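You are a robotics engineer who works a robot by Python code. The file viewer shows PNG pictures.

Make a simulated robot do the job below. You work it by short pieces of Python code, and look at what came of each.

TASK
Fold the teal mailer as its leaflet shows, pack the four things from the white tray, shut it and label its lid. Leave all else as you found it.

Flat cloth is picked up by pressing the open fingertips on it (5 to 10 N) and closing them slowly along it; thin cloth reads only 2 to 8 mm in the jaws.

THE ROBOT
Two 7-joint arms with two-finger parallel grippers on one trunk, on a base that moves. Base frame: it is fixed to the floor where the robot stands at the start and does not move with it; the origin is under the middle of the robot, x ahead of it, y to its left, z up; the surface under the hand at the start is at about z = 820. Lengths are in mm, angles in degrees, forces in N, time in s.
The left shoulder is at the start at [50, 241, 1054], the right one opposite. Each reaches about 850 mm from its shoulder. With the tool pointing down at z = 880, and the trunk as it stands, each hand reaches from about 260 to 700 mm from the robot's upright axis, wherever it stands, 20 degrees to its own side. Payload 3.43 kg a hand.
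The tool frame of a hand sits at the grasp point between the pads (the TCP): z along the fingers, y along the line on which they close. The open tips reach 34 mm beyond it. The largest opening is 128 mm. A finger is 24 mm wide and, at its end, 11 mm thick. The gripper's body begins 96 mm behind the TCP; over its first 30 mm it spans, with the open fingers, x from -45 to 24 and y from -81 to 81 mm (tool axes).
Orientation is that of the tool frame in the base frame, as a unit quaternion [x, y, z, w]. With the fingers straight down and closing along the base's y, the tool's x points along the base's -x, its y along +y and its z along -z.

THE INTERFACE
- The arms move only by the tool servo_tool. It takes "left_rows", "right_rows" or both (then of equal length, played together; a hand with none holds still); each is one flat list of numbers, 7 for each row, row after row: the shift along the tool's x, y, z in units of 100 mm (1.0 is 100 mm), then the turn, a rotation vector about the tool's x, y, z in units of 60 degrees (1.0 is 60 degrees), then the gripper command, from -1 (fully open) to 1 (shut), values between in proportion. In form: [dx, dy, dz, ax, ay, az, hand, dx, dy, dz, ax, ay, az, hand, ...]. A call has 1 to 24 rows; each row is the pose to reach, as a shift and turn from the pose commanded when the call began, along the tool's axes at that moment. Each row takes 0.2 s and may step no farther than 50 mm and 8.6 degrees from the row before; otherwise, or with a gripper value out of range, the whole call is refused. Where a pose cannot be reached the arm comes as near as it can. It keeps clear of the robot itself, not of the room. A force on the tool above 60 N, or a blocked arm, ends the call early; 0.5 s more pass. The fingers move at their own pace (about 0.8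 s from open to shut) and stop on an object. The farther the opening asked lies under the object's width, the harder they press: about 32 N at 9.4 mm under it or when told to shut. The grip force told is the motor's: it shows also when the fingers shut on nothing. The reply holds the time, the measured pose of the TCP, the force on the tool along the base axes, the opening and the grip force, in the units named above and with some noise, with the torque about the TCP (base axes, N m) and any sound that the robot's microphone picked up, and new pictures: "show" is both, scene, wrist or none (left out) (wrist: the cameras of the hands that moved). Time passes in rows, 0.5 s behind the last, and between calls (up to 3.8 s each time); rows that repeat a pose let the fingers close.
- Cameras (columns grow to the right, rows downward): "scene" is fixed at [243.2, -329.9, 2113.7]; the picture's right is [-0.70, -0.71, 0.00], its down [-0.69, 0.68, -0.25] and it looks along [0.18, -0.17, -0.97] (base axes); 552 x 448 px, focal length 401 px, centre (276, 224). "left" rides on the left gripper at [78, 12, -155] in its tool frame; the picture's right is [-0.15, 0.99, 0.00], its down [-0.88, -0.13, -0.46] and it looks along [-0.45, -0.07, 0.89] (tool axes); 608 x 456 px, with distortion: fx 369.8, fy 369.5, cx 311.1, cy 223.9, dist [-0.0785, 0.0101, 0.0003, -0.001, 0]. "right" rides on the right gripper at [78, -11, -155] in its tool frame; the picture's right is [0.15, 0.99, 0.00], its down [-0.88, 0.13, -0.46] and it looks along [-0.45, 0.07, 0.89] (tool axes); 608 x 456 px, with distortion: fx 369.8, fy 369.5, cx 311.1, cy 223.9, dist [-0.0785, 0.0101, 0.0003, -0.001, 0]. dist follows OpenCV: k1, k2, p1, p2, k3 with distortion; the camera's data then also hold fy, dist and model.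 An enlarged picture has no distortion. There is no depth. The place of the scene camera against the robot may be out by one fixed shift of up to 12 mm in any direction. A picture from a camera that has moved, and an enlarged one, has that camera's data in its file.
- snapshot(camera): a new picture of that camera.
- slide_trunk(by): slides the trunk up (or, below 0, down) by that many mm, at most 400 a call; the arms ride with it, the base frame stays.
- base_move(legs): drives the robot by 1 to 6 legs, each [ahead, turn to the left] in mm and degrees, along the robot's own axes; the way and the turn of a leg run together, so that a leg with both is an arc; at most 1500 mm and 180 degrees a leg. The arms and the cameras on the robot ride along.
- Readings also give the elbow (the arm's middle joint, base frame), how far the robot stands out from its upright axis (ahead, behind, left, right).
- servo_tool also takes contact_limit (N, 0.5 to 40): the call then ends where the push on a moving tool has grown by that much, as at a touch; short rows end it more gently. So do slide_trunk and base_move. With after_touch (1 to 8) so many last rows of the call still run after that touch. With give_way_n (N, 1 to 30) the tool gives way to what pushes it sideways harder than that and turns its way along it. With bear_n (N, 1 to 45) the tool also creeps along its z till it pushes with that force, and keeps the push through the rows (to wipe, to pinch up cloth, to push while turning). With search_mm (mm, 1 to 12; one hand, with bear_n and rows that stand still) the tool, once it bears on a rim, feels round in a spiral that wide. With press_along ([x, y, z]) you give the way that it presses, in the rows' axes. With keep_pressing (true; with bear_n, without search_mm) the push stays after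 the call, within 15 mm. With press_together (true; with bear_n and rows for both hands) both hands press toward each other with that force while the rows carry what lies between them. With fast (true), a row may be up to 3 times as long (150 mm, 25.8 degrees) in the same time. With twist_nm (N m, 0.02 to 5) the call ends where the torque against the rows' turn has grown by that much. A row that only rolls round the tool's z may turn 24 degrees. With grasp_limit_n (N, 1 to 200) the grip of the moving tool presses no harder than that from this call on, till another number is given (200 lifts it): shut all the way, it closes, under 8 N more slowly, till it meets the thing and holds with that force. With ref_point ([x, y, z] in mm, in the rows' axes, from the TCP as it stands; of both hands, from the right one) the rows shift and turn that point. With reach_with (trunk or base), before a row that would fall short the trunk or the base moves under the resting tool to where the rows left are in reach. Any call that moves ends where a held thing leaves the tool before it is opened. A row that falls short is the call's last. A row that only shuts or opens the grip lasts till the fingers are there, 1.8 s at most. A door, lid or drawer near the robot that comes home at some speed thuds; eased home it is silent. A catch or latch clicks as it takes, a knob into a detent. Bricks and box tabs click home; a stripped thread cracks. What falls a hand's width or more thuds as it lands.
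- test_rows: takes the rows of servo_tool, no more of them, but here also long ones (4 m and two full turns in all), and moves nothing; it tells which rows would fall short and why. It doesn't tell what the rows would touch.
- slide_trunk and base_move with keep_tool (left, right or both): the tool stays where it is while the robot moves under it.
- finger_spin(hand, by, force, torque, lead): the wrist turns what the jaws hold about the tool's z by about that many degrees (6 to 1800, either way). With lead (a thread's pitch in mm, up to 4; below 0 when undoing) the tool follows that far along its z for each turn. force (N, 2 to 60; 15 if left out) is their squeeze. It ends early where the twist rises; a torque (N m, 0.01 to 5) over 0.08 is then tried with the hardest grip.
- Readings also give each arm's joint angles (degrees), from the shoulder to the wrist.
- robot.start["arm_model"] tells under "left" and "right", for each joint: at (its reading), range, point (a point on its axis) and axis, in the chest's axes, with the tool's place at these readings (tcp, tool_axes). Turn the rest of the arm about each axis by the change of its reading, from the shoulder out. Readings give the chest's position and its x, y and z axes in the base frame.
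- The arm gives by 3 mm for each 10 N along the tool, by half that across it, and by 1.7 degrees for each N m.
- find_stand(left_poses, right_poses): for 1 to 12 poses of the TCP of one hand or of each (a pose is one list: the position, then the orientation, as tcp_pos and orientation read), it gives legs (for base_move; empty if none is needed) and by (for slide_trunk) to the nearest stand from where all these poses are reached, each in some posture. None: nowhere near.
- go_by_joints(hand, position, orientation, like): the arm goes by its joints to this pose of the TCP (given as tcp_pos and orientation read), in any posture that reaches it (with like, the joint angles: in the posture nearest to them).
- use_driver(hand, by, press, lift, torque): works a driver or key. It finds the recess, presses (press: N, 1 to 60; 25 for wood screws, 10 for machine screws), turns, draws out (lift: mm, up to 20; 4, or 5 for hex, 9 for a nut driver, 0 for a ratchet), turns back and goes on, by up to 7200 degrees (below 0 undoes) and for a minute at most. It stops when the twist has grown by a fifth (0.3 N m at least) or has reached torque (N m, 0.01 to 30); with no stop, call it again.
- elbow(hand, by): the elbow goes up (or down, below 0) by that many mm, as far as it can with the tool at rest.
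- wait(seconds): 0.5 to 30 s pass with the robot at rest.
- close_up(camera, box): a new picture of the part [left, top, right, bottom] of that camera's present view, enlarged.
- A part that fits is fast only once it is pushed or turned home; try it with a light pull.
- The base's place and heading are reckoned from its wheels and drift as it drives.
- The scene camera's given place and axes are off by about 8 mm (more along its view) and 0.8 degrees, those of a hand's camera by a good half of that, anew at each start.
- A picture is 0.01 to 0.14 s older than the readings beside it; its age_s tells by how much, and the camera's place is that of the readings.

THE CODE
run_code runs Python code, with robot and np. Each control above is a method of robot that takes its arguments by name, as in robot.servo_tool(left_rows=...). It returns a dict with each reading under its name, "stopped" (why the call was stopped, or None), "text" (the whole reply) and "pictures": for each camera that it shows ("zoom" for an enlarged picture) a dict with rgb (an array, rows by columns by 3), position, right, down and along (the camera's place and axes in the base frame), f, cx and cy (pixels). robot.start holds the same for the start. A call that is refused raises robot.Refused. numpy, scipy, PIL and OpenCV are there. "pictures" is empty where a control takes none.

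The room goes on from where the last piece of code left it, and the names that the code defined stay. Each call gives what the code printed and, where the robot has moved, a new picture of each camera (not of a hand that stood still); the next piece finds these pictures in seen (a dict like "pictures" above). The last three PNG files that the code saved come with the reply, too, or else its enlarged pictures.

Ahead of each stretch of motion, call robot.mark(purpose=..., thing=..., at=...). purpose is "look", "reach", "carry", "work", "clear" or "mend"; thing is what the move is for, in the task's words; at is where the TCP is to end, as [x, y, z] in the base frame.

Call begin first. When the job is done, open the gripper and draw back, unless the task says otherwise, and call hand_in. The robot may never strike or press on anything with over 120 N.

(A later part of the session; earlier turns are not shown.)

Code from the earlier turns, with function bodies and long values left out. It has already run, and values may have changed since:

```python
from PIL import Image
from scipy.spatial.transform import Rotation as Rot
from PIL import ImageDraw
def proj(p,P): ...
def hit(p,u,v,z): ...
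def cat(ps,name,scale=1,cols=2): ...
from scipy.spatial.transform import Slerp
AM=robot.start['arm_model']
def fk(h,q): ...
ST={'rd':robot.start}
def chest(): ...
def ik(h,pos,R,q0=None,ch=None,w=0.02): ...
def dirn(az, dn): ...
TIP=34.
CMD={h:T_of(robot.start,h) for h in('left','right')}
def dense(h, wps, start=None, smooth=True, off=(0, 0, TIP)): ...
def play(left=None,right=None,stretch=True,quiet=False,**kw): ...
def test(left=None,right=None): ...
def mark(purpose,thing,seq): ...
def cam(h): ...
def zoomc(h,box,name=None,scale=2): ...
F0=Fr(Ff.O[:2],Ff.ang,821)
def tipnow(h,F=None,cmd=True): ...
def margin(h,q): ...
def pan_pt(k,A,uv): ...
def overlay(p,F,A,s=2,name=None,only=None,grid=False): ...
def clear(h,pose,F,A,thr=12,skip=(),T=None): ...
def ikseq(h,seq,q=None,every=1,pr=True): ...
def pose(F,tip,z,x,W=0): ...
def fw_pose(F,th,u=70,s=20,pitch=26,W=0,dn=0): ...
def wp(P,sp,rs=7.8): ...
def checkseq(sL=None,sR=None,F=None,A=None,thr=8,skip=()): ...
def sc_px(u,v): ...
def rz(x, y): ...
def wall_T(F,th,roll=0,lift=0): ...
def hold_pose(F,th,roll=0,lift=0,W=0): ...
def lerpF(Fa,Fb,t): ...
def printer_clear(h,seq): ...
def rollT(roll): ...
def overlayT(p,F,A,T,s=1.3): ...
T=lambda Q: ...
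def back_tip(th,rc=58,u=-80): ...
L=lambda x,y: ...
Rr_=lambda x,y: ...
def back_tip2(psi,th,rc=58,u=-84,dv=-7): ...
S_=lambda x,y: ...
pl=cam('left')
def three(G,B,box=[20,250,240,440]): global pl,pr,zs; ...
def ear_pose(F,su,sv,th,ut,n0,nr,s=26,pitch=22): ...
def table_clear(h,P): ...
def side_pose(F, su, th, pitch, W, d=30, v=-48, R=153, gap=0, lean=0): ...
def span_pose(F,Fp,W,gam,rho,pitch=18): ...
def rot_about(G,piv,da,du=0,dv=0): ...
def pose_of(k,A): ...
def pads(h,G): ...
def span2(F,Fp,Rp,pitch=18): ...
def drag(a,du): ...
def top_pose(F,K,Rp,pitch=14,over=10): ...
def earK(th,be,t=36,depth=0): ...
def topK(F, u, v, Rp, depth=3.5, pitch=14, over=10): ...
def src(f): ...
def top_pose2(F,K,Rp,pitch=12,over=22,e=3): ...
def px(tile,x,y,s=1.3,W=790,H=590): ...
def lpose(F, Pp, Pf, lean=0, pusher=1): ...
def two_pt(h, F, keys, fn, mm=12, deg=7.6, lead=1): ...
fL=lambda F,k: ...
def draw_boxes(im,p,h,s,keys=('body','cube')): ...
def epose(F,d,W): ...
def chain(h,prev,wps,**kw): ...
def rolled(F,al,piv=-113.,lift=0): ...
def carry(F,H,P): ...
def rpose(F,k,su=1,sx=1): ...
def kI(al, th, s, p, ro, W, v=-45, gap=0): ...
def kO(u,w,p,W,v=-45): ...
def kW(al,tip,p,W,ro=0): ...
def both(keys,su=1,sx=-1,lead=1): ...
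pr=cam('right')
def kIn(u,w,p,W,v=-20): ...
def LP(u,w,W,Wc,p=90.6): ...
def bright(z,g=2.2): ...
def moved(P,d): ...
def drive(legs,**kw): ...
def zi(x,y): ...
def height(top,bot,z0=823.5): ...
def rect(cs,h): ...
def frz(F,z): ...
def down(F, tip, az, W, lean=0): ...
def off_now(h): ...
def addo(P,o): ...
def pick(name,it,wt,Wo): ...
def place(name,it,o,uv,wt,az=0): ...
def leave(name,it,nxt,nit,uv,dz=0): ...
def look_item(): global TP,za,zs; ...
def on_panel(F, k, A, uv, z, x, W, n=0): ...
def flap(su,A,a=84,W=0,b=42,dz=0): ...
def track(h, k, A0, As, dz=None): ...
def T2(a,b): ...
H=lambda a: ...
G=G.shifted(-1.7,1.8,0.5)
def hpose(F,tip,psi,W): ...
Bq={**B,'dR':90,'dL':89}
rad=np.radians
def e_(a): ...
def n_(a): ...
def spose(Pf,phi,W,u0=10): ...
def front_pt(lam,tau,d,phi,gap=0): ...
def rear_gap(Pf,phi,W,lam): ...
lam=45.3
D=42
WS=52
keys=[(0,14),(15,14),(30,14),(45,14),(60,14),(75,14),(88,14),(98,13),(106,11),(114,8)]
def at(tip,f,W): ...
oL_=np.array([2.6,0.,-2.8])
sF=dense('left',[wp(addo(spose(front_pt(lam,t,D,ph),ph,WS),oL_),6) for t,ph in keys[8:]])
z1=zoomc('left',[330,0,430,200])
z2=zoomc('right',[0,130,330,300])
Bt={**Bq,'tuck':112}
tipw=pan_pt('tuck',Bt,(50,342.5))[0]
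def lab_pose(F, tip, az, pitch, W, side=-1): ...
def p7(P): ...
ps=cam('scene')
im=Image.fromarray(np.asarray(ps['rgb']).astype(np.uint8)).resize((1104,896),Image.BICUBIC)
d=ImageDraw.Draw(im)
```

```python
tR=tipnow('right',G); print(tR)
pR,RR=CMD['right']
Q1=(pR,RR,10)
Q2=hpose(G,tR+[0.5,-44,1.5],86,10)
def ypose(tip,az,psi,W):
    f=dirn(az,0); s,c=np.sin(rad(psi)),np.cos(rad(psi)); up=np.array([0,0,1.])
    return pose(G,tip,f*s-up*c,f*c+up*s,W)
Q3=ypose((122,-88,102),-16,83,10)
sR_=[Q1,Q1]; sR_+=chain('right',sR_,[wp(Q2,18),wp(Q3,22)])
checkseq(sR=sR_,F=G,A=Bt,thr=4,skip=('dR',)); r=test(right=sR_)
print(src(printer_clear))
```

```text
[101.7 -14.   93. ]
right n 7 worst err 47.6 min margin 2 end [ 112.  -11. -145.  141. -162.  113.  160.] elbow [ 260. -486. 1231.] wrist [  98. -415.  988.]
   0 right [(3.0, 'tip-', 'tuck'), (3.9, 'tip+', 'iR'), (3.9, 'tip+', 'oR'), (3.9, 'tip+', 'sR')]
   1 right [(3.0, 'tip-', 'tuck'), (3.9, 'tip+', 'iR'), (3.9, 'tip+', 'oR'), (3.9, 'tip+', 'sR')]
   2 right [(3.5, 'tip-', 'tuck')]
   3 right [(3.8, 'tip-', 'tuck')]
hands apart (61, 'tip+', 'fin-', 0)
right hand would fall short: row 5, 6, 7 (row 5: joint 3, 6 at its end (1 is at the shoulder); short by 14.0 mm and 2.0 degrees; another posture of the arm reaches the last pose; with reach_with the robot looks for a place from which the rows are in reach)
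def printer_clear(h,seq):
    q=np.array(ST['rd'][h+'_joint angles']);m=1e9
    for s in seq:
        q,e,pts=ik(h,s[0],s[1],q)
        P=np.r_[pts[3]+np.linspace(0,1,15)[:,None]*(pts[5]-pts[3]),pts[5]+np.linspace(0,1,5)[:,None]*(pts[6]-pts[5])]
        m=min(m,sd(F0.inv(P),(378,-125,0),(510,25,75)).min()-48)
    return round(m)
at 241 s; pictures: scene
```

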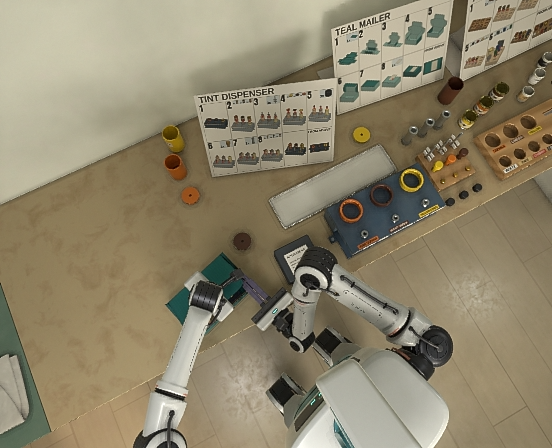

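```python
print(AM['right']['range'])
for name,w in {
 'a':[ypose((102,-36,93),0,85,10),ypose((102,-54,93.5),0,78,10),ypose((128,-72,102),-6,66,10)],
 'b':[ypose((102,-36,93),0,84,10),ypose((102,-54,93),0,76,10),ypose((135,-66,102),0,68,10)],
 'c':[ypose((102,-36,93),0,85,10),ypose((102,-54,93.5),0,78,10),ypose((140,-66,104),-15,68,10)],
 }.items():
    s=[Q1,Q1]; s+=chain('right',s,[wp(P,16) for P in w])
    print(name); checkseq(sR=s,F=G,A={**Bt,'dR':89},thr=3.5); test(right=s)
```

```text
[[-66.0, 170.0], [-23.0, 147.0], [-147.0, 147.0], [2.0, 144.0], [-164.0, 164.0], [-115.0, 115.0], [-172.0, 172.0]]
a
right n 7 worst err 6.5 min margin 2 end [ 117.    6. -139.  142. -157.   93.  147.] elbow [ 256. -578. 1262.] wrist [ 140. -421. 1033.]
   0 right [(2.2, 'tip+', 'dR'), (3.0, 'tip-', 'tuck')]
   1 right [(2.2, 'tip+', 'dR'), (3.0, 'tip-', 'tuck')]
   2 right [(2.4, 'tip+', 'dR'), (3.3, 'tip-', 'tuck')]
   3 right [(2.5, 'tip+', 'dR')]
hands apart (61, 'tip+', 'fin-', 0)
every row is in reach
b
right n 7 worst err 6.5 min margin 2 end [ 113.    4. -136.  138. -153.   99.  148.] elbow [ 264. -566. 1244.] wrist [ 141. -402. 1024.]
   0 right [(2.2, 'tip+', 'dR'), (3.0, 'tip-', 'tuck')]
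   1 right [(2.2, 'tip+', 'dR'), (3.0, 'tip-', 'tuck')]
   2 right [(2.4, 'tip+', 'dR'), (3.1, 'tip-', 'tuck')]
   3 right [(2.5, 'tip+', 'dR')]
hands apart (61, 'tip+', 'fin-', 0)
every row is in reach
c
right n 8 worst err 29.9 min margin 2 end [ 124.    4. -145.  142. -162.   84.  150.] elbow [ 240. -567. 1294.] wrist [ 152. -437. 1037.]
   0 right [(2.2, 'tip+', 'dR'), (3.0, 'tip-', 'tuck')]
   1 right [(2.2, 'tip+', 'dR'), (3.0, 'tip-', 'tuck')]
   2 right [(2.4, 'tip+', 'dR'), (3.3, 'tip-', 'tuck')]
   3 right [(2.5, 'tip+', 'dR')]
hands apart (61, 'tip+', 'fin-', 0)
right hand would fall short: row 7, 8 (row 7: joint 3, 5 at its end (1 is at the shoulder); short by 4.0 mm and 1.0 degrees; the last pose is in reach with the trunk moved by 50.0 mm; with reach_with the robot looks for a place from which the rows are in reach)
at 241 s; pictures: scene
```

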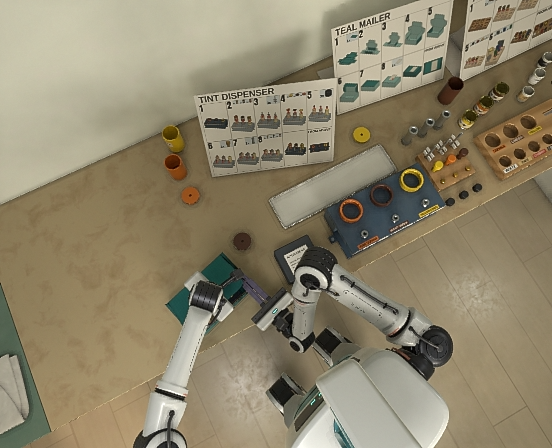

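```python
Pf0=front_pt(lam,114,D,8); PH0=5.5
PL=addo(spose(Pf0,PH0,WS),oL_)
s=[(pR,RR,0),Q1,Q1]; s+=chain('right',s,[wp(P,16) for P in (ypose((102.3,-36,93),0,84,10),ypose((102.3,-54,93),0,76,10),ypose((142,-70,104),0,68,10))])
r=test(right=s)
if 'every row' in r['text']:
    mark('clear','teal mailer: right dust flap',s)
    rd=play(left=[PL],right=s,stretch=False)
    print(tipnow('left',G,False).round(1),off_now('left').round(1),pads('left',G))
    three(G,Bt,box=[110,200,300,370])
```

```text
every row is in reach
t=243.7 stopped=None
  left tip [  9.5 -16.4 132.2] cmd-meas [ 0.6  2.2 -2.1] dR 0.2 F [ 0.7 -1.   4. ] T [ 0.    0.01 -0.1 ] w 52.5 gf 2.6 q [ 117.   12. -113.   80.  -66.   77.  -29.]
  right tip [142.  -71.9 103.6] cmd-meas [-0.1  2.   0.6] dR 0.5 F [ 0.   1.2 -0.8] T [-0.02  0.01  0.03] w 10.3 gf 0.0 q [ 113.    5. -137.  140. -155.  101.  149.]
   ["left joints allow a turn about the tool's z of: [140.0, -220.0]", "right joints allow a turn about the tool's z of: [40.0, -60.0]"]
[  9.5 -16.4 132.2] [ 2.2 -0.6 -2.1] (array([  9.5,   9.8, 134.7]), array([  9.5, -42.5, 129.6]))
at 244 s; pictures: scene, right, f.png
```

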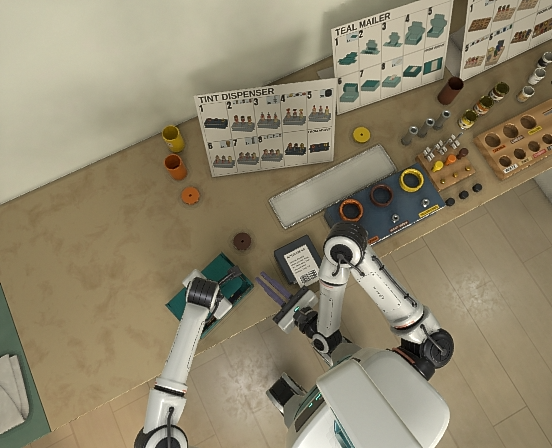

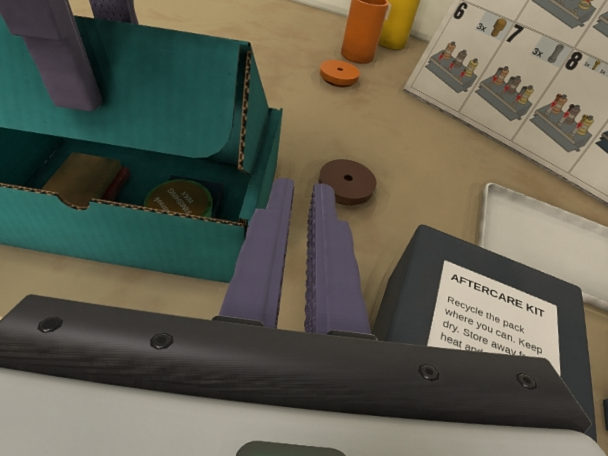

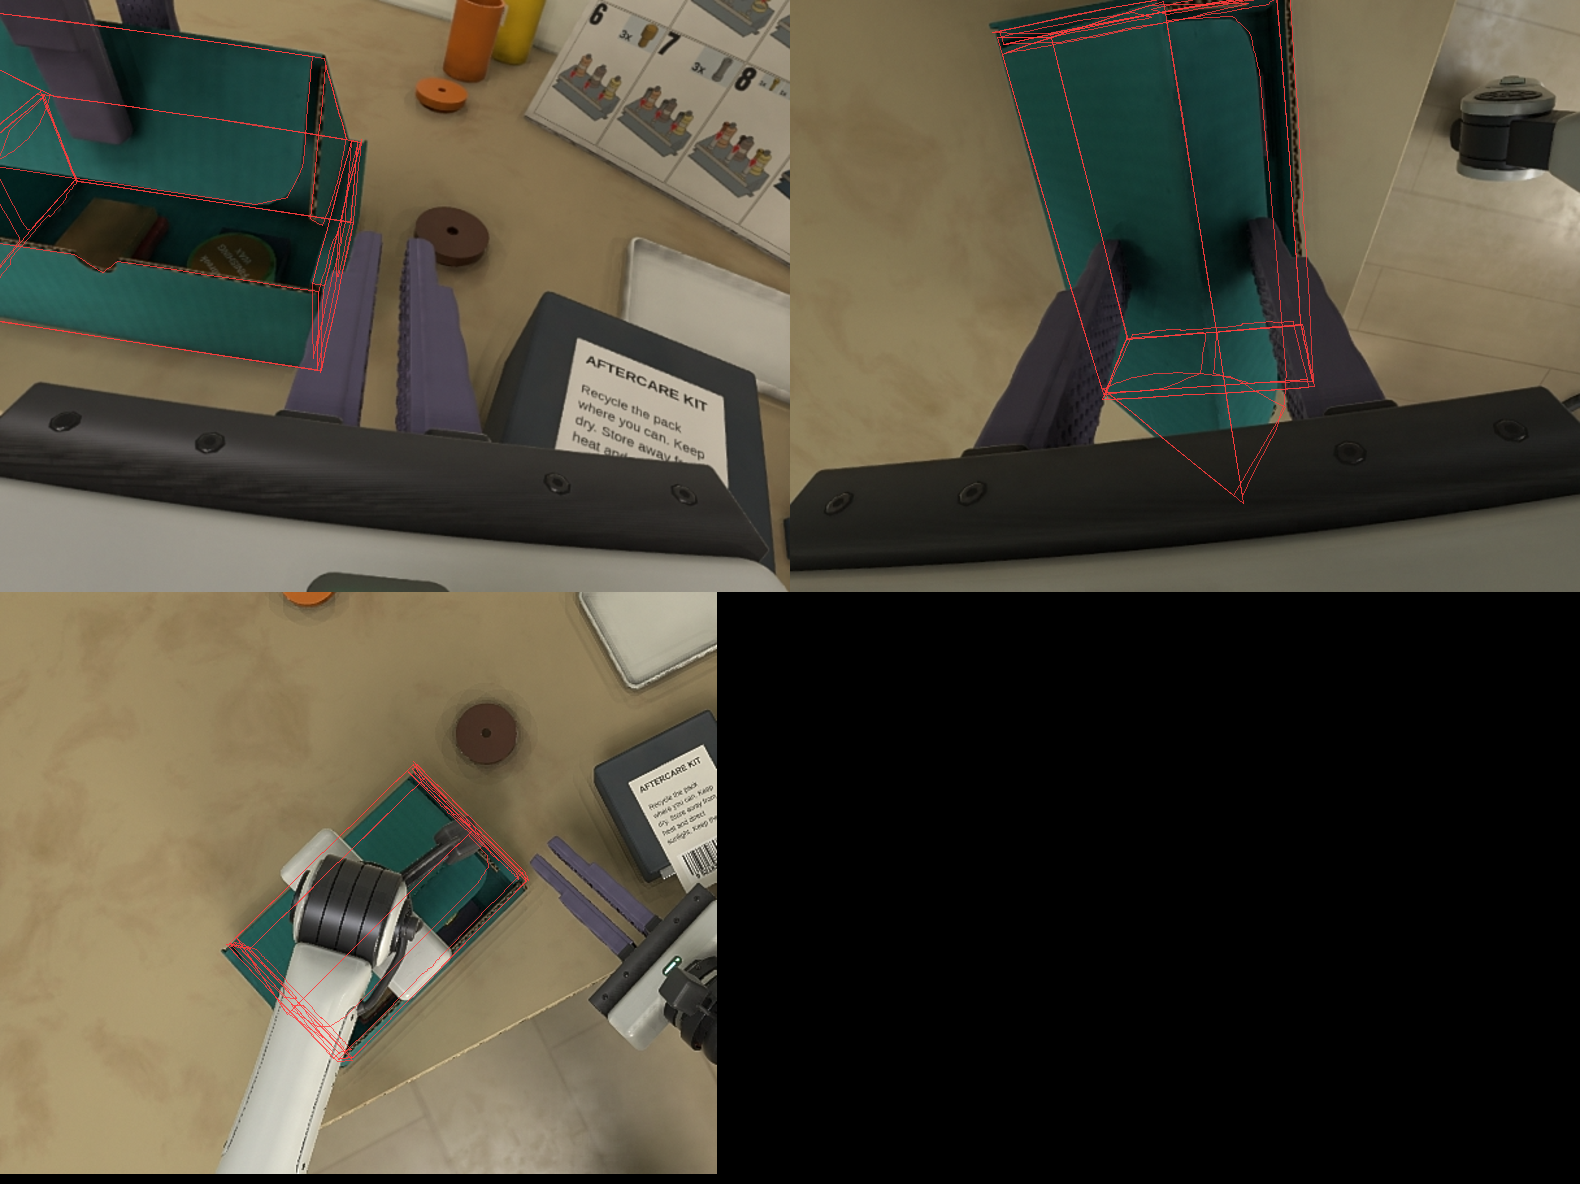

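```python
HA=np.array([70.0,74.7])
def rot2(P,d): 
    c,s=np.cos(rad(d)),np.sin(rad(d)); x=np.array(P)-HA; return HA+np.array([c*x[0]-s*x[1],s*x[0]+c*x[1]])
ws=[]
for d_ in (5,10,15,20.5):
    P=spose(rot2(Pf0,d_),PH0+d_,WS); print(d_,rot2(Pf0,d_).round(1),clear('left',P,G,{**Bt,'lid':lam+d_,'tuck':113},12,skip=('lid','tuck')))
    ws.append(wp(addo(P,oL_),7))
sC=dense('left',ws); checkseq(sL=sC,F=G,A=Bt,thr=-99); r=test(left=sC)
if 'every row' in r['text']:
    mark('work','teal mailer: lid',sC)
    rd=play(left=sC,contact_limit=14)
    print(tipnow('left',G,False).round(1),off_now('left').round(1),pads('left',G))
    three(G,{**Bt,'lid':lam+20.5},box=[110,200,300,370])
```

```text
5 [-47.1 120.3] []
10 [-50.7 109.9] []
15 [-53.3  99.3] []
20.5 [-55.1  87.3] [(8.0, 'tip+', 'front')]
left n 7 worst err 0.0 min margin 26 end [ 122.   14. -121.  108.  -93.   60.    3.] elbow [ 236.  -16. 1291.] wrist [ 309. -276. 1160.]
hands apart (50, 'cam', 'cam', 6)
every row is in reach
t=246.0 stopped=None
  left tip [ 10.8 -30.4  99.3] cmd-meas [-0.7  1.5 -3.3] dR 0.5 F [-0.1 -0.4  2.5] T [ 0.05  0.01 -0.09] w 52.8 gf 3.2 q [ 125.   14. -122.  108.  -91.   59.    3.]
  right tip [142.2 -71.8 103.7] cmd-meas [-0.2  1.9  0.6] dR 0.6 F [ 0.5 -0.  -0.4] T [0.   0.   0.01] w 10.3 gf 0.0 q [ 113.    5. -137.  140. -154.  101.  149.]
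   ["left joints allow a turn about the tool's z of: [170.0, -170.0]"]
[ 10.8 -30.4  99.3] [ 1.5  0.7 -3.3] (array([ 11. ,  -6.8, 111. ]), array([ 10.7, -54.1,  87.6]))
at 246 s; pictures: scene, left, f.png
```

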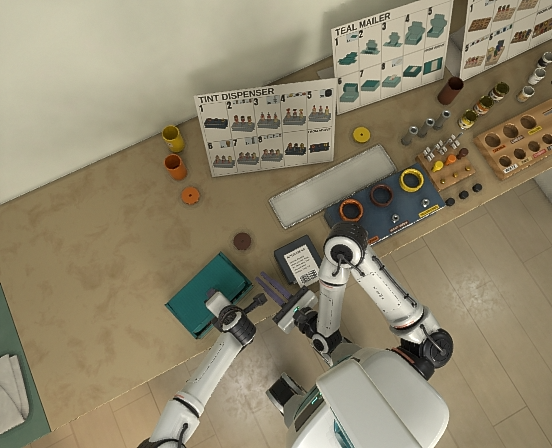

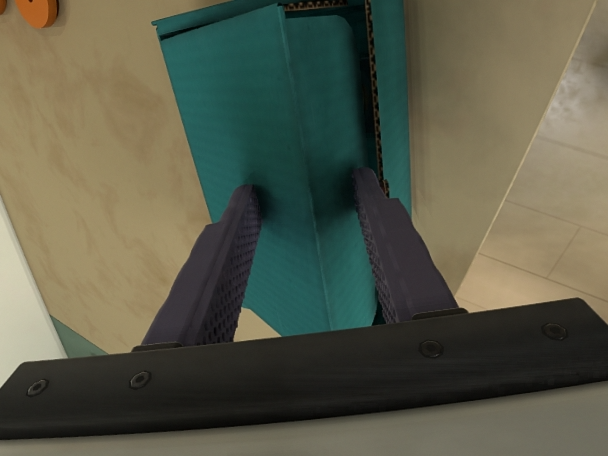

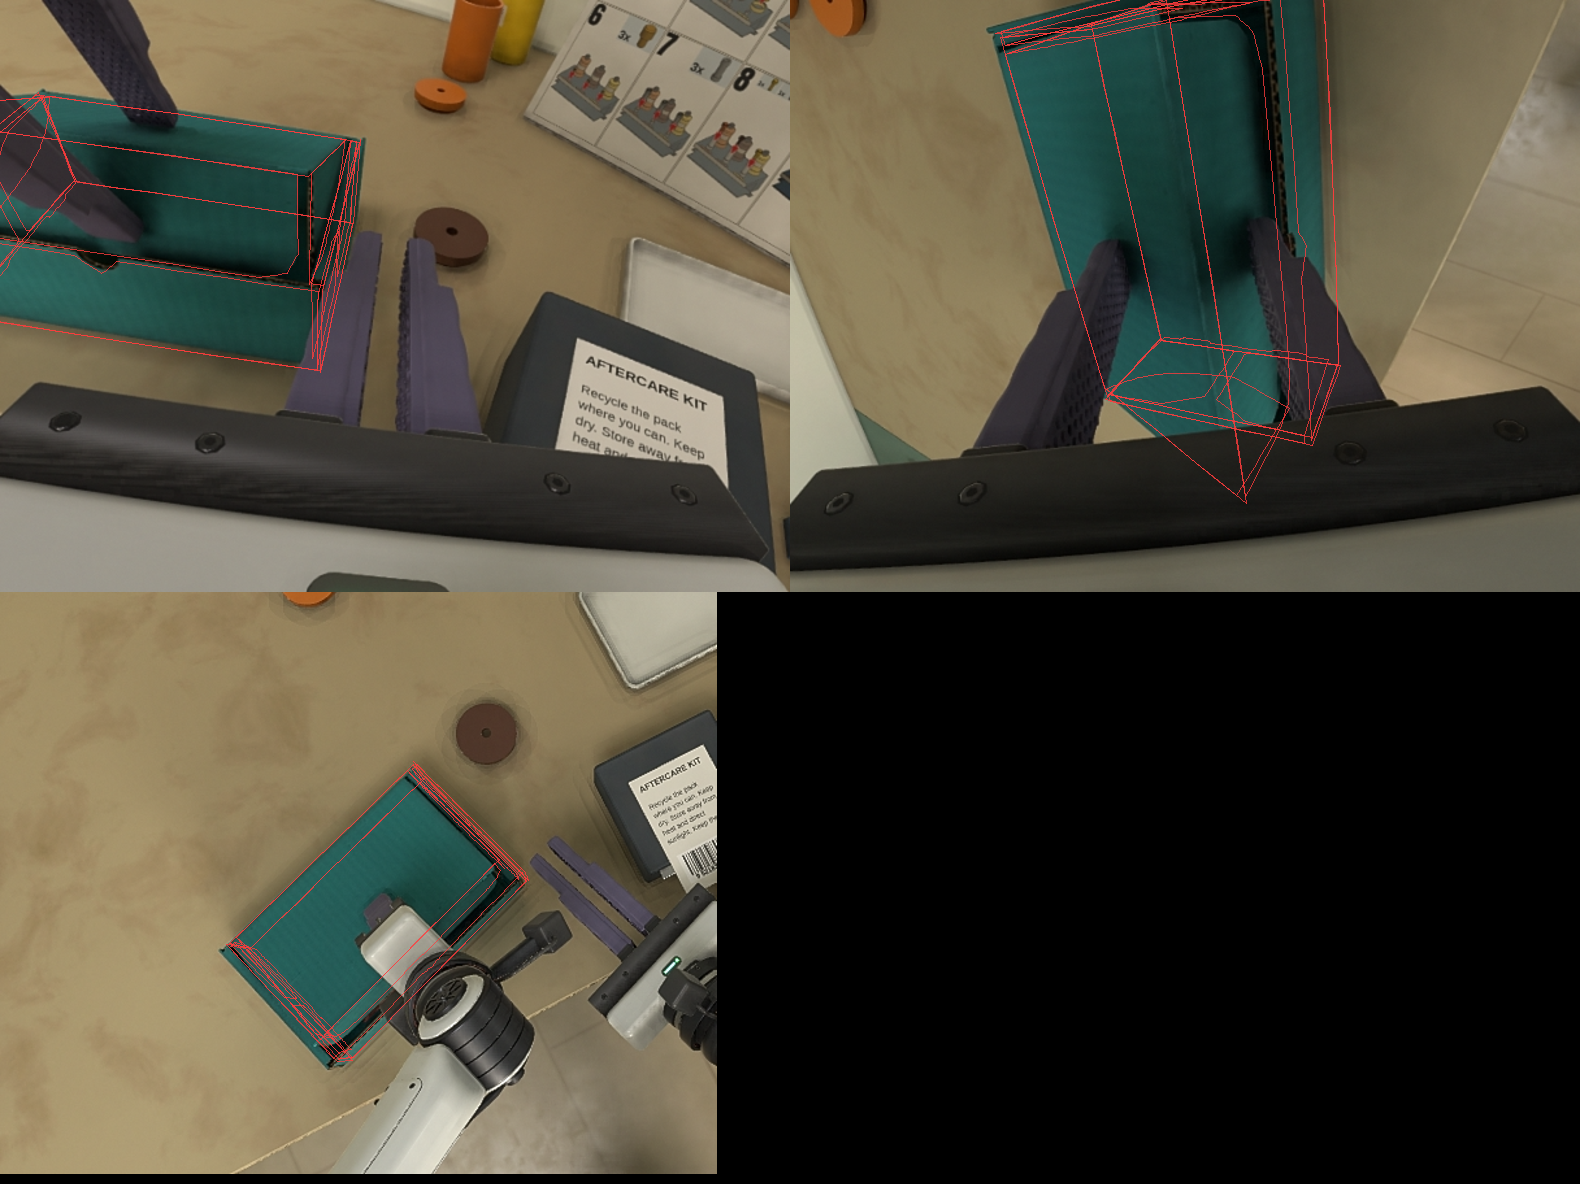

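```python
Pr0=rot2(Pf0,20.5)+WS*n_(PH0+20.5); print(Pr0)
oL_=np.array([1.6,0.,-3.0])
ws=[]
for d_,ph,W in ((1,20,59),(4,13,66),(9,7,70),(15,3,70),(21,1,70),(24.4,0.5,70),(27,0.5,70)):
    Pr=rot2(Pr0,d_); P=spose(Pr-W*n_(ph),ph,W); l_=lam+20.5+d_
    tt=103 if l_<70 else 103-(l_-70)*0.6
    print(d_,Pr.round(1),(Pr-W*n_(ph)).round(1),clear('left',P,G,{**Bt,'lid':l_,'tuck':tt},12))
    ws.append(wp(addo(P,oL_),6,5))
sC=dense('left',ws); checkseq(sL=sC,F=G,A=Bt,thr=-99); r=test(left=sC)
if 'every row' in r['text']:
    mark('work','teal mailer: lid',sC)
    rd=play(left=sC,contact_limit=10)
    print(tipnow('left',G,False).round(1),off_now('left').round(1),pads('left',G)); print(rd['text'][-400:])
    B={**Bt,'lid':90,'tuck':90,'dL':89,'dR':89}
    three(G,B,box=[110,200,300,370])
```

```text
[ -8.33104726 110.13250795]
1 [ -8.9 108.8] [-64.4  88.6] [(-0.1, 'tip-', 'lid'), (1.7, 'tip+', 'tuck'), (10.3, 'tip+', 'front')]
4 [-10.6 104.6] [-74.9  89.7] [(-0.2, 'tip-', 'lid')]
9 [-12.9  97.4] [-82.4  88.9] [(-0.4, 'tip-', 'lid')]
15 [-14.8  88.7] [-84.7  85. ] [(-0.6, 'tip-', 'lid')]
21 [-15.8  79.7] [-85.8  78.5] [(-0.9, 'tip-', 'lid')]
24.4 [-16.   74.6] [-86.  74.] [(-1.0, 'tip-', 'lid')]
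27 [-15.9  70.7] [-85.9  70.1] [(-1.4, 'tip-', 'lid')]
left n 8 worst err 0.0 min margin 26 end [ 112.   12. -116.   85.  -66.   72.  -26.] elbow [ 260.  -24. 1240.] wrist [ 405. -275. 1158.]
hands apart (59, 'body', 'body', 0)
every row is in reach
t=248.1 stopped=None
  left tip [  9.9 -51.   72.8] cmd-meas [ 0.1  1.9 -5.4] dR 0.4 F [-1.6 -1.4  5.7] T [0.19 0.04 0.05] w 70.2 gf 0.2 q [ 113.   13. -116.   86.  -66.   72.  -25.]
  right tip [141.9 -72.1 104. ] cmd-meas [0.1 2.2 0.3] dR 0.6 F [0.9 0.1 0.8] T [-0.03 -0.02  0.02] w 10.3 gf 0.0 q [ 113.    5. -137.  140. -154.  101.  149.]
   ["left joints allow a turn about the tool's z of: [150.0, -210.0]"]
[  9.9 -51.   72.8] [ 1.9 -0.  -5.4] (array([  9.8, -15.9,  73.3]), array([  9.9, -86.1,  72.3]))
.0, 5.2, -136.8, 140.4, -154.3, 100.9, 148.6]
right_elbow: [264.5, -568.8, 1243.3]
left joints allow a turn about the tool's z of: [150.0, -210.0]
trunk travel left (down, up): [-305.0, 96.0]
robot x, y, heading: [-78.2, -315.6, -0.0]
stands out: [546.0, 280.0, 360.0, 328.0]
chest position: [-77.8, -314.8, 1134.4]
chest axes: [[1.0, 0.0013, 0.0007], [-0.0013, 1.0, -0.0002], [-0.0007, 0.0002, 1.0]]
at 248 s; pictures: scene, left, f.png
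```

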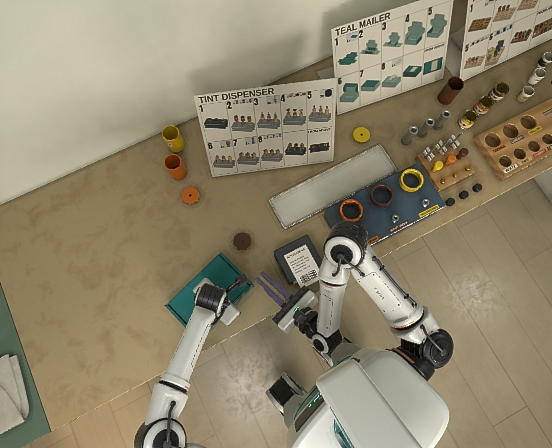

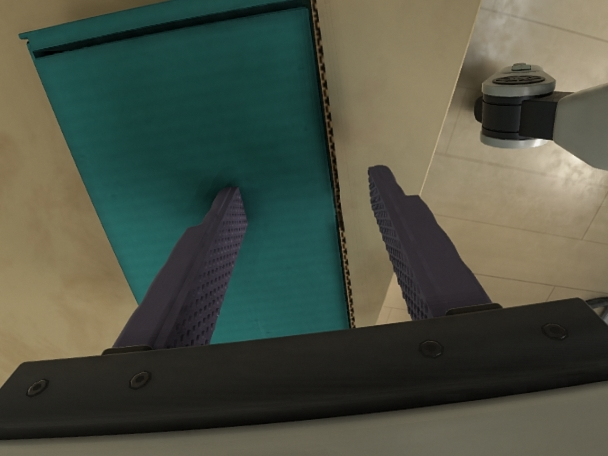

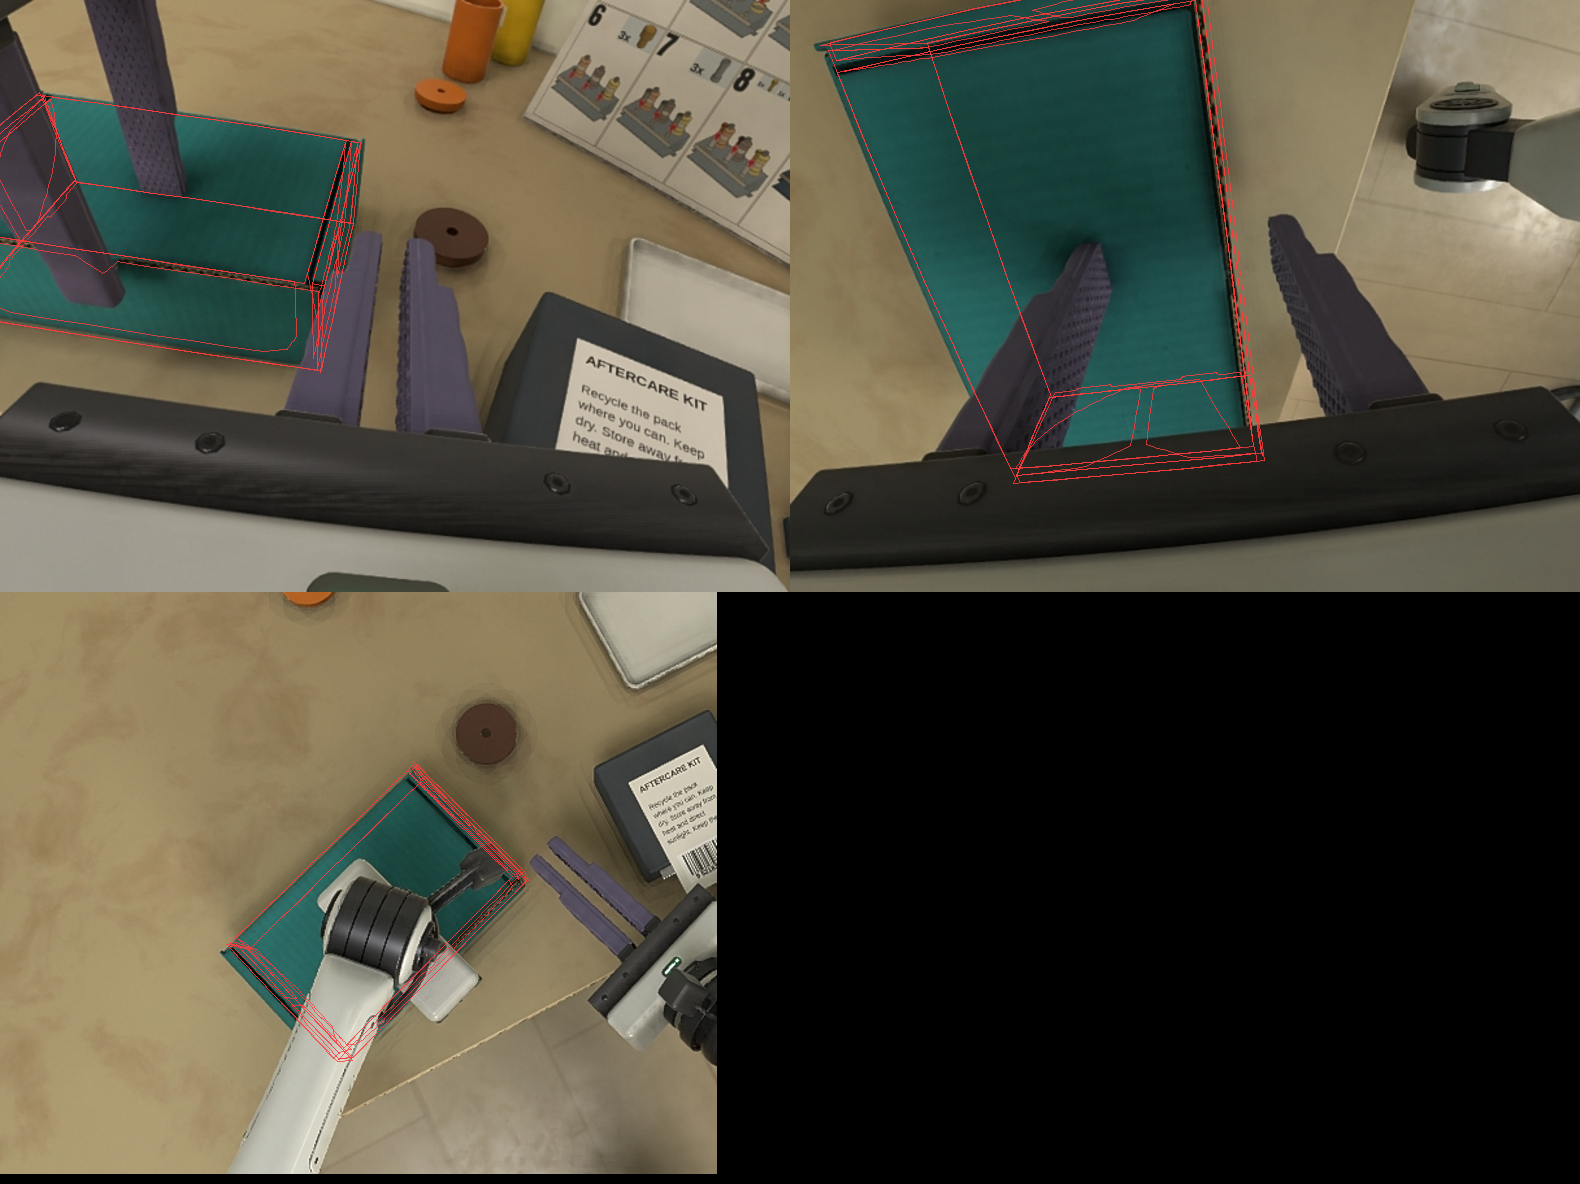

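```python
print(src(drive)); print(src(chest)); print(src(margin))
c0,A0=chest()
def stand(dx,turn=0,dz=0):
    Rz=Rot.from_euler('z',turn,degrees=True); 
    t=rad(turn); 
    if abs(turn)>1e-6: Rr=dx/t; dxy=np.array([Rr*np.sin(t),Rr*(1-np.cos(t)),dz])
    else: dxy=np.array([dx,0,dz])
    return (c0+dxy,Rz.as_matrix()@A0),Rz,dxy
def interp(Ps,n=5):
    out=[]
    for a,b in zip(Ps[:-1],Ps[1:]):
        sl=Slerp([0,1],Rot.concatenate([a[1],b[1]]))
        for f in np.linspace(0,1,n+1)[1:]:
            R=sl(f); tp=(1-f)*(a[0]+a[1].apply([0,0,TIP]))+f*(b[0]+b[1].apply([0,0,TIP])); out.append((tp-R.apply([0,0,TIP]),R,0))
    return out
def run_path(h,Ps,ch,Rz,dxy):
    p,R=CMD[h]; cur=(c0+dxy+Rz.apply(p-c0),Rz*R,0); q=np.array(ST['rd'][h+'_joint angles']); res=[]
    prev=cur
    for P in Ps:
        worst=0
        for s in interp([prev,P],6):
            q,e,pts=ik(h,s[0],s[1],q,ch); worst=max(worst,e)
        res.append((round(worst,1),int(margin(h,q).min()),q.round(0).astype(int).tolist(),pts[3].round(0).astype(int).tolist(),pts[5].round(0).astype(int).tolist())); prev=P
    return res
for dx,turn,dz in ((-200,0,0),(-250,0,0),(-300,0,0),(-250,0,-100)):
  for az in (0,-15):
    ch,Rz,dxy=stand(dx,turn,dz)
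    Ps=[lab_pose(F0,np.array((451.7,-96,73.2))-45*dirn(az,0),az,0,10),lab_pose(F0,(451.7,-96,73.2),az,0,10),lab_pose(F0,(451.7,-150,100),az,0,10),lab_pose(G,(18,-36,89),az,9,0),lab_pose(G,(18,-95,89),az,9,0)]
    print(dx,turn,dz,az)
    for r_ in run_path('right',Ps,ch,Rz,dxy): print('    ',r_)
```

```text
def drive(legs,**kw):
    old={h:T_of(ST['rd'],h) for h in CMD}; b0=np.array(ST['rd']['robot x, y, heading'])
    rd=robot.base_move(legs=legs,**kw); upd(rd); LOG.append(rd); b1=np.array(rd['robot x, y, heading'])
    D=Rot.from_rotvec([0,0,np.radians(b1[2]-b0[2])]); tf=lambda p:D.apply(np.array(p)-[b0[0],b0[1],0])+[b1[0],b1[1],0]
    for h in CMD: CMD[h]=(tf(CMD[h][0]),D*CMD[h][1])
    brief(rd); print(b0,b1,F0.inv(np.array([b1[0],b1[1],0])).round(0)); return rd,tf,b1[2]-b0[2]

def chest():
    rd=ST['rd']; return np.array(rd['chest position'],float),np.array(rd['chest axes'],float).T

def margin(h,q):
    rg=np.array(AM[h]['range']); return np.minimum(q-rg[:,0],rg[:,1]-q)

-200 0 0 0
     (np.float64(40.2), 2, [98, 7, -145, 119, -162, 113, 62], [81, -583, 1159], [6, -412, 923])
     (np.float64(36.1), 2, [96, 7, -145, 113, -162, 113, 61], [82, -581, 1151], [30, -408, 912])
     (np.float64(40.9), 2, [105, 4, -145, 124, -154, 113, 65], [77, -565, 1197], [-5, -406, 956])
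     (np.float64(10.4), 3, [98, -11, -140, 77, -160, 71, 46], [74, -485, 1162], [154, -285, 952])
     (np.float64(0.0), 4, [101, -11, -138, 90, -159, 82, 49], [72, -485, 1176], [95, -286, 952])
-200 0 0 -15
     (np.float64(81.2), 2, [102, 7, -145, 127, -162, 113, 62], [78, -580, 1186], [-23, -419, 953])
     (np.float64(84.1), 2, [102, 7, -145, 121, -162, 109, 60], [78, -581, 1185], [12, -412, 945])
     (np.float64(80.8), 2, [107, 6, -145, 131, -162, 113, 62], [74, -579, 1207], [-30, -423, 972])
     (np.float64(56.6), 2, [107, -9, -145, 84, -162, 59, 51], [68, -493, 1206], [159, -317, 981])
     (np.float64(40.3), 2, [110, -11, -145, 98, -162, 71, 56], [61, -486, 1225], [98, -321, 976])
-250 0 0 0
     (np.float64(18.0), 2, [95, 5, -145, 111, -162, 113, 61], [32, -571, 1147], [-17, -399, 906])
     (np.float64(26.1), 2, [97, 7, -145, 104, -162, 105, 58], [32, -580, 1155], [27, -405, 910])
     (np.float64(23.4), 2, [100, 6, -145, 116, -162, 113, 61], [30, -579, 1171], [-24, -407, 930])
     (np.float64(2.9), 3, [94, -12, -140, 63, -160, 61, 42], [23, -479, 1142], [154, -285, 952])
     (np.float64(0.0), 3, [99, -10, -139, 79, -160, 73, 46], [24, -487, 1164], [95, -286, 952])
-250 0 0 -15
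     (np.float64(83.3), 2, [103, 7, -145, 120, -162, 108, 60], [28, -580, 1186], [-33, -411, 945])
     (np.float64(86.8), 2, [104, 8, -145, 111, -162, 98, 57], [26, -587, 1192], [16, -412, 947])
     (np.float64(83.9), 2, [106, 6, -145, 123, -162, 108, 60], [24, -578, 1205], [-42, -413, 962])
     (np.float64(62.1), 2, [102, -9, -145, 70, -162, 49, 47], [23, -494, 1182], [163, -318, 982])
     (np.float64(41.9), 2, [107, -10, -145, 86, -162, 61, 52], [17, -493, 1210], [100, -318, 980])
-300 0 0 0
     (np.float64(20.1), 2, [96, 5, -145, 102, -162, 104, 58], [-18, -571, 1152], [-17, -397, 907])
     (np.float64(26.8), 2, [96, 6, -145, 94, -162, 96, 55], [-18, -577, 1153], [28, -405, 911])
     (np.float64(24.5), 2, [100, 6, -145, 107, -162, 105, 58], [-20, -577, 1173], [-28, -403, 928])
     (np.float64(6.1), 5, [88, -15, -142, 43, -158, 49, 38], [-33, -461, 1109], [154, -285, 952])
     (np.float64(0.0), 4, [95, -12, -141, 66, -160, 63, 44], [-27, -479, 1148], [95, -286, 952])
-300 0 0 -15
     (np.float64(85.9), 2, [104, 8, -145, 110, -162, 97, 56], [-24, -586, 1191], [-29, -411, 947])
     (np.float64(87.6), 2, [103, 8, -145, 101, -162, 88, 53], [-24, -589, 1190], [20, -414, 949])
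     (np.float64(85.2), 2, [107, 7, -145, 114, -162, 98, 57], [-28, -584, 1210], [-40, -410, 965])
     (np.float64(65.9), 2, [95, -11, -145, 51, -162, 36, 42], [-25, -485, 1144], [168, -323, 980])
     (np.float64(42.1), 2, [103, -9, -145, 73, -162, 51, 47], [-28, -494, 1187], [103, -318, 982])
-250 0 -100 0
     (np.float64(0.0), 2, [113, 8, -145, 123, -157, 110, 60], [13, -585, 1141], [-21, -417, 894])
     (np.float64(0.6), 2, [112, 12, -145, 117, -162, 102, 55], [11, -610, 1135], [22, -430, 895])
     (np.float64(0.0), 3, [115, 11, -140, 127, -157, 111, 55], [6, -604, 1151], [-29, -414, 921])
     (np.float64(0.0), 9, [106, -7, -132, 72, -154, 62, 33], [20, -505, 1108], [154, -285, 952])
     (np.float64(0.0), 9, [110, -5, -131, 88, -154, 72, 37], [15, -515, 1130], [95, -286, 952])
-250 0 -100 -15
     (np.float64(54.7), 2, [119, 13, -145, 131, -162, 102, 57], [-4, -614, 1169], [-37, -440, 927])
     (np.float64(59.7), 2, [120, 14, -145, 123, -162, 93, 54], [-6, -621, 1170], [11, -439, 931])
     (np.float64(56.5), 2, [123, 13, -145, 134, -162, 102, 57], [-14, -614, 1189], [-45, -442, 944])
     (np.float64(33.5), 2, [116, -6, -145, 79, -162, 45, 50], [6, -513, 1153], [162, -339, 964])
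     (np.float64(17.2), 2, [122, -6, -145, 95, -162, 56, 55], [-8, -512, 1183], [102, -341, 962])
at 248 s; pictures: none, as the robot has not moved
```

```python
rng=np.random.default_rng(0)
def sols(h,P,ch,n=40):
    rg=np.array(AM[h]['range']); out=[]
    for i in range(n):
        q0=rng.uniform(rg[:,0]+5,rg[:,1]-5); q,e,pts=ik(h,P[0],P[1],q0,ch,w=0.005)
        if e<0.5: out.append((q,pts))
    return out
Pa=lab_pose(F0,(451.7,-96,73.2),0,0,10); Pb=lab_pose(G,(18,-36,89),0,9,0)
for dx,dz in ((-200,0),(-220,-150)):
    ch,Rz,dxy=stand(dx,0,dz)
    for nm,P in(('label',Pa),('lid',Pb)):
        S=sols('right',P,ch,50); S.sort(key=lambda s:(np.sign(s[0][5]),s[0][2]))
        print(dx,dz,nm)
        for q,pts in S[::2]: print('   ',int(margin('right',q).min()),q.round(0).astype(int).tolist(),pts[3].round(0))
```

```text
-200 0 label
    2 [48, 36, -93, 113, -40, -100, -170] [ -31. -720.  959.]
    2 [48, 36, -93, 113, -40, -100, -170] [ -31. -720.  959.]
    2 [14, 26, -53, 113, -60, -76, 170] [-145. -678.  861.]
    2 [13, 25, -51, 113, -61, -74, 169] [-151. -674.  857.]
    2 [-13, -21, -10, 113, -81, -22, 146] [-275. -442.  850.]
    12 [52, 35, -97, 113, 142, 102, 12] [ -20. -719.  970.]
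    30 [24, 31, -64, 113, 125, 84, -5] [-109. -701.  887.]
    30 [10, 23, -48, 113, 117, 71, -13] [-164. -663.  850.]
    28 [-4, 5, -29, 113, 108, 50, -23] [-232. -576.  825.]
    24 [-6, 2, -26, 113, 106, 46, -24] [-242. -556.  824.]
    2 [-13, -21, -10, 113, 99, 22, -34] [-275. -442.  850.]
    2 [-13, -21, -10, 113, 99, 22, -34] [-275. -442.  850.]
-200 0 lid
    7 [98, -11, -140, 77, 20, -71, -134] [  73. -484. 1163.]
    18 [92, -5, -129, 77, 11, -74, -143] [  80. -515. 1131.]
    13 [80, 2, -111, 77, -2, -75, -158] [  77. -550. 1072.]
    10 [76, 4, -107, 77, -6, -75, -162] [  73. -555. 1056.]
    2 [69, 5, -96, 77, -13, -73, -170] [  62. -563. 1021.]
    2 [49, 3, -69, 77, -31, -66, 170] [  13. -551.  938.]
    11 [41, -2, -56, 77, -40, -60, 160] [ -18. -528.  907.]
    16 [35, -6, -48, 77, -45, -55, 154] [ -40. -507.  892.]
    2 [24, -21, -27, 77, -57, -40, 138] [ -96. -436.  880.]
    2 [24, -21, -27, 77, -57, -40, 138] [ -96. -436.  880.]
    2 [24, -21, -27, 77, -57, -40, 138] [ -96. -436.  880.]
    2 [101, -15, -145, 77, -156, 70, 51] [  67. -467. 1176.]
    2 [97, -9, -137, 77, -162, 72, 44] [  76. -492. 1156.]
    2 [97, -9, -137, 77, -162, 72, 44] [  76. -492. 1156.]
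    16 [48, 2, -67, 77, 148, 65, -11] [   9. -548.  933.]
    2 [24, -21, -27, 77, 123, 41, -41] [ -94. -439.  879.]
    2 [24, -21, -26, 77, 123, 40, -42] [ -96. -436.  880.]
    2 [24, -21, -26, 77, 123, 40, -42] [ -96. -436.  880.]
-220 -150 label
    2 [83, 37, -102, 126, -11, -109, -170] [  10. -726.  948.]
    2 [83, 37, -102, 126, -11, -109, -170] [  10. -726.  948.]
    2 [83, 37, -102, 126, -11, -109, -170] [  10. -726.  948.]
    2 [58, 37, -76, 126, -26, -102, 170] [ -23. -725.  851.]
    15 [41, 31, -58, 126, -36, -94, 156] [ -58. -699.  784.]
    17 [18, 9, -33, 126, -48, -73, 133] [-135. -595.  697.]
    17 [17, 7, -32, 126, -49, -71, 131] [-142. -584.  694.]
    12 [8, -10, -22, 126, -52, -56, 117] [-185. -494.  686.]
    2 [4, -21, -16, 126, -51, -47, 108] [-206. -440.  699.]
    2 [123, 11, -145, 126, -154, 103, 57] [  17. -605. 1139.]
    2 [117, 19, -138, 126, -162, 107, 47] [  25. -645. 1105.]
    2 [117, 19, -138, 126, -162, 107, 47] [  25. -645. 1105.]
    2 [117, 19, -138, 126, -162, 107, 47] [  25. -645. 1105.]
    14 [51, 35, -69, 126, 150, 100, -15] [ -36. -718.  824.]
    17 [30, 23, -46, 126, 138, 86, -34] [ -91. -662.  738.]
    17 [11, -3, -25, 126, 129, 62, -57] [-169. -530.  685.]
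    15 [9, -7, -23, 126, 128, 58, -60] [-179. -509.  685.]
-220 -150 lid
    9 [120, -9, -137, 82, 36, -61, -141] [  22. -493. 1125.]
    2 [96, 5, -104, 82, 14, -74, -170] [  62. -565. 1012.]
    2 [77, 6, -79, 82, -3, -76, 170] [  56. -568.  919.]
    7 [72, 5, -73, 82, -8, -75, 164] [  49. -561.  893.]
    16 [53, -7, -46, 82, -26, -68, 141] [   4. -504.  810.]
    2 [42, -21, -28, 83, -39, -59, 124] [ -44. -436.  783.]
    2 [42, -21, -28, 83, -39, -59, 124] [ -44. -436.  783.]
    2 [42, -21, -28, 83, -39, -59, 124] [ -44. -436.  783.]
    2 [42, -21, -28, 83, -39, -59, 124] [ -44. -436.  783.]
    2 [42, -21, -28, 83, -39, -59, 124] [ -44. -436.  783.]
    2 [101, 4, -110, 82, -162, 72, 15] [  59. -558. 1036.]
    2 [101, 4, -110, 82, -162, 72, 15] [  59. -558. 1036.]
    2 [101, 4, -110, 82, -162, 72, 15] [  59. -558. 1036.]
    2 [61, -1, -58, 82, 162, 72, -29] [  28. -535.  842.]
    2 [42, -21, -28, 82, 141, 58, -56] [ -44. -436.  783.]
at 248 s; pictures: none, as the robot has not moved
```

```python
from scipy.optimize import minimize
def best_margin(h,P,ch,q0):
    c,A=ch; pl_=A.T@(np.array(P[0])-c); Rl=A.T@P[1].as_matrix(); rg=np.array(AM[h]['range'])
    def con(x):
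        p,M,_=fk(h,x[:7]); return np.r_[(p-pl_)/5,60*Rot.from_matrix(M@Rl.T).as_rotvec()]
    s=minimize(lambda x:-x[7],np.r_[q0,0],constraints=[{'type':'eq','fun':con},{'type':'ineq','fun':lambda x:np.r_[x[:7]-rg[:,0]-x[7],rg[:,1]-x[:7]-x[7]]}],method='SLSQP',options={'maxiter':60})
    if np.abs(con(s.x)).max()>0.2: return -99,s.x[:7]
    return s.x[7],s.x[:7]
qa=np.array([113,10,-138,120,-155,100,55.]); qb=np.array([106,-5,-130,80,-154,70,35.])
for az in (0,10,20):
  for dx,dz in ((-200,-100),(-200,-200),(-250,-100),(-250,-200),(-300,-100),(-300,-200),(-250,-280)):
    ch,Rz,dxy=stand(dx,0,dz)
    Ps=[lab_pose(F0,np.array((451.7,-96,73.2))-35*dirn(az,0),az,0,10),lab_pose(F0,(451.7,-96,73.2),az,0,10),lab_pose(G,(18,-36,89),az,9,0),lab_pose(G,(18,-85,89),az,9,0)]
    ms=[best_margin('right',P,ch,q) for P,q in zip(Ps,(qa,qa,qb,qb))]
    print(az,dx,dz,[int(m) for m,_ in ms],ms[0][1].round(0),ms[2][1].round(0))
```

```text
0 -200 -100 [0, 2, 12, 13] [ 115.    3. -147.  131. -151.  115.   69.] [ 113.   -7. -134.   86. -151.   69.   40.]
0 -200 -200 [6, 10, 20, 21] [ 132.   13. -137.  137. -146.  108.   55.] [ 122.   -2. -126.   88. -143.   66.   29.]
0 -250 -100 [3, 1, 11, 12] [ 111.   11. -143.  122. -160.  109.   57.] [ 108.   -8. -135.   72. -152.   61.   36.]
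0 -250 -200 [11, 8, 19, 20] [ 127.   18. -136.  128. -153.  103.   46.] [ 117.   -4. -126.   75. -145.   59.   23.]
0 -300 -100 [2, 1, 12, 11] [ 112.   11. -144.  113. -161.  100.   54.] [ 102.  -11. -135.   56. -152.   51.   29.]
0 -300 -200 [9, 7, 17, 19] [ 126.   17. -138.  118. -155.   94.   44.] [ 109.   -5. -121.   58. -146.   52.   13.]
0 -250 -280 [15, 15, 23, 25] [ 139.   22. -131.  128. -144.   95.   38.] [ 118.    0. -114.   72. -141.   60.    7.]
10 -200 -100 [2, 3, 13, 14] [ 117.   -7. -144.  122. -132.  112.   72.] [ 103.   -9. -124.   76. -150.   80.   29.]
10 -200 -200 [9, 9, 18, 19] [ 136.   -1. -137.  128. -126.  105.   62.] [ 111.   -5. -114.   78. -146.   81.   18.]
10 -250 -100 [5, 7, 11, 13] [ 112.    1. -142.  113. -143.  110.   60.] [  99.  -11. -123.   62. -152.   72.   23.]
10 -250 -200 [10, 12, 15, 18] [ 129.    5. -136.  119. -136.  104.   52.] [ 107.   -7. -112.   64. -148.   73.   12.]
10 -300 -100 [9, 8, 7, 11] [ 107.    6. -138.  103. -152.  106.   49.] [  91.  -15. -118.   41. -156.   61.   15.]
10 -300 -200 [13, 14, 10, 15] [ 122.    9. -133.  109. -144.  101.   42.] [  99.  -12. -107.   45. -153.   63.    2.]
10 -250 -280 [15, 16, 16, 20] [ 140.   10. -131.  119. -131.   99.   41.] [ 110.   -6. -102.   61. -147.   74.   -1.]
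20 -200 -100 [4, 3, 8, 10] [ 117.  -13. -143.  111. -119.  111.   70.] [  94.  -14. -113.   62. -155.   90.   20.]
20 -200 -200 [9, 8, 11, 13] [ 135.   -9. -137.  117. -113.  105.   61.] [ 102.  -12. -104.   65. -153.   92.    9.]
20 -250 -100 [5, 6, 4, 8] [ 112.   -7. -142.  102. -129.  110.   60.] [  89.  -19. -110.   44. -160.   79.   13.]
20 -250 -200 [9, 10, 6, 11] [ 128.   -4. -137.  108. -122.  105.   52.] [  98.  -16. -101.   47. -157.   81.    3.]
20 -300 -100 [8, 10, -99, 4] [ 107.   -3. -138.   92. -138.  106.   50.] [  82.  -31. -100.    9. -170.   60.    4.]
20 -300 -200 [11, 13, -99, 6] [ 122.   -1. -135.   97. -131.  103.   43.] [  96.  -34. -144.    7. -114.   58.   -4.]
20 -250 -280 [13, 14, 5, 11] [ 139.   -0. -133.  108. -119.  101.   42.] [ 103.  -17.  -91.   42. -158.   81.   -7.]
at 248 s; pictures: none, as the robot has not moved
```

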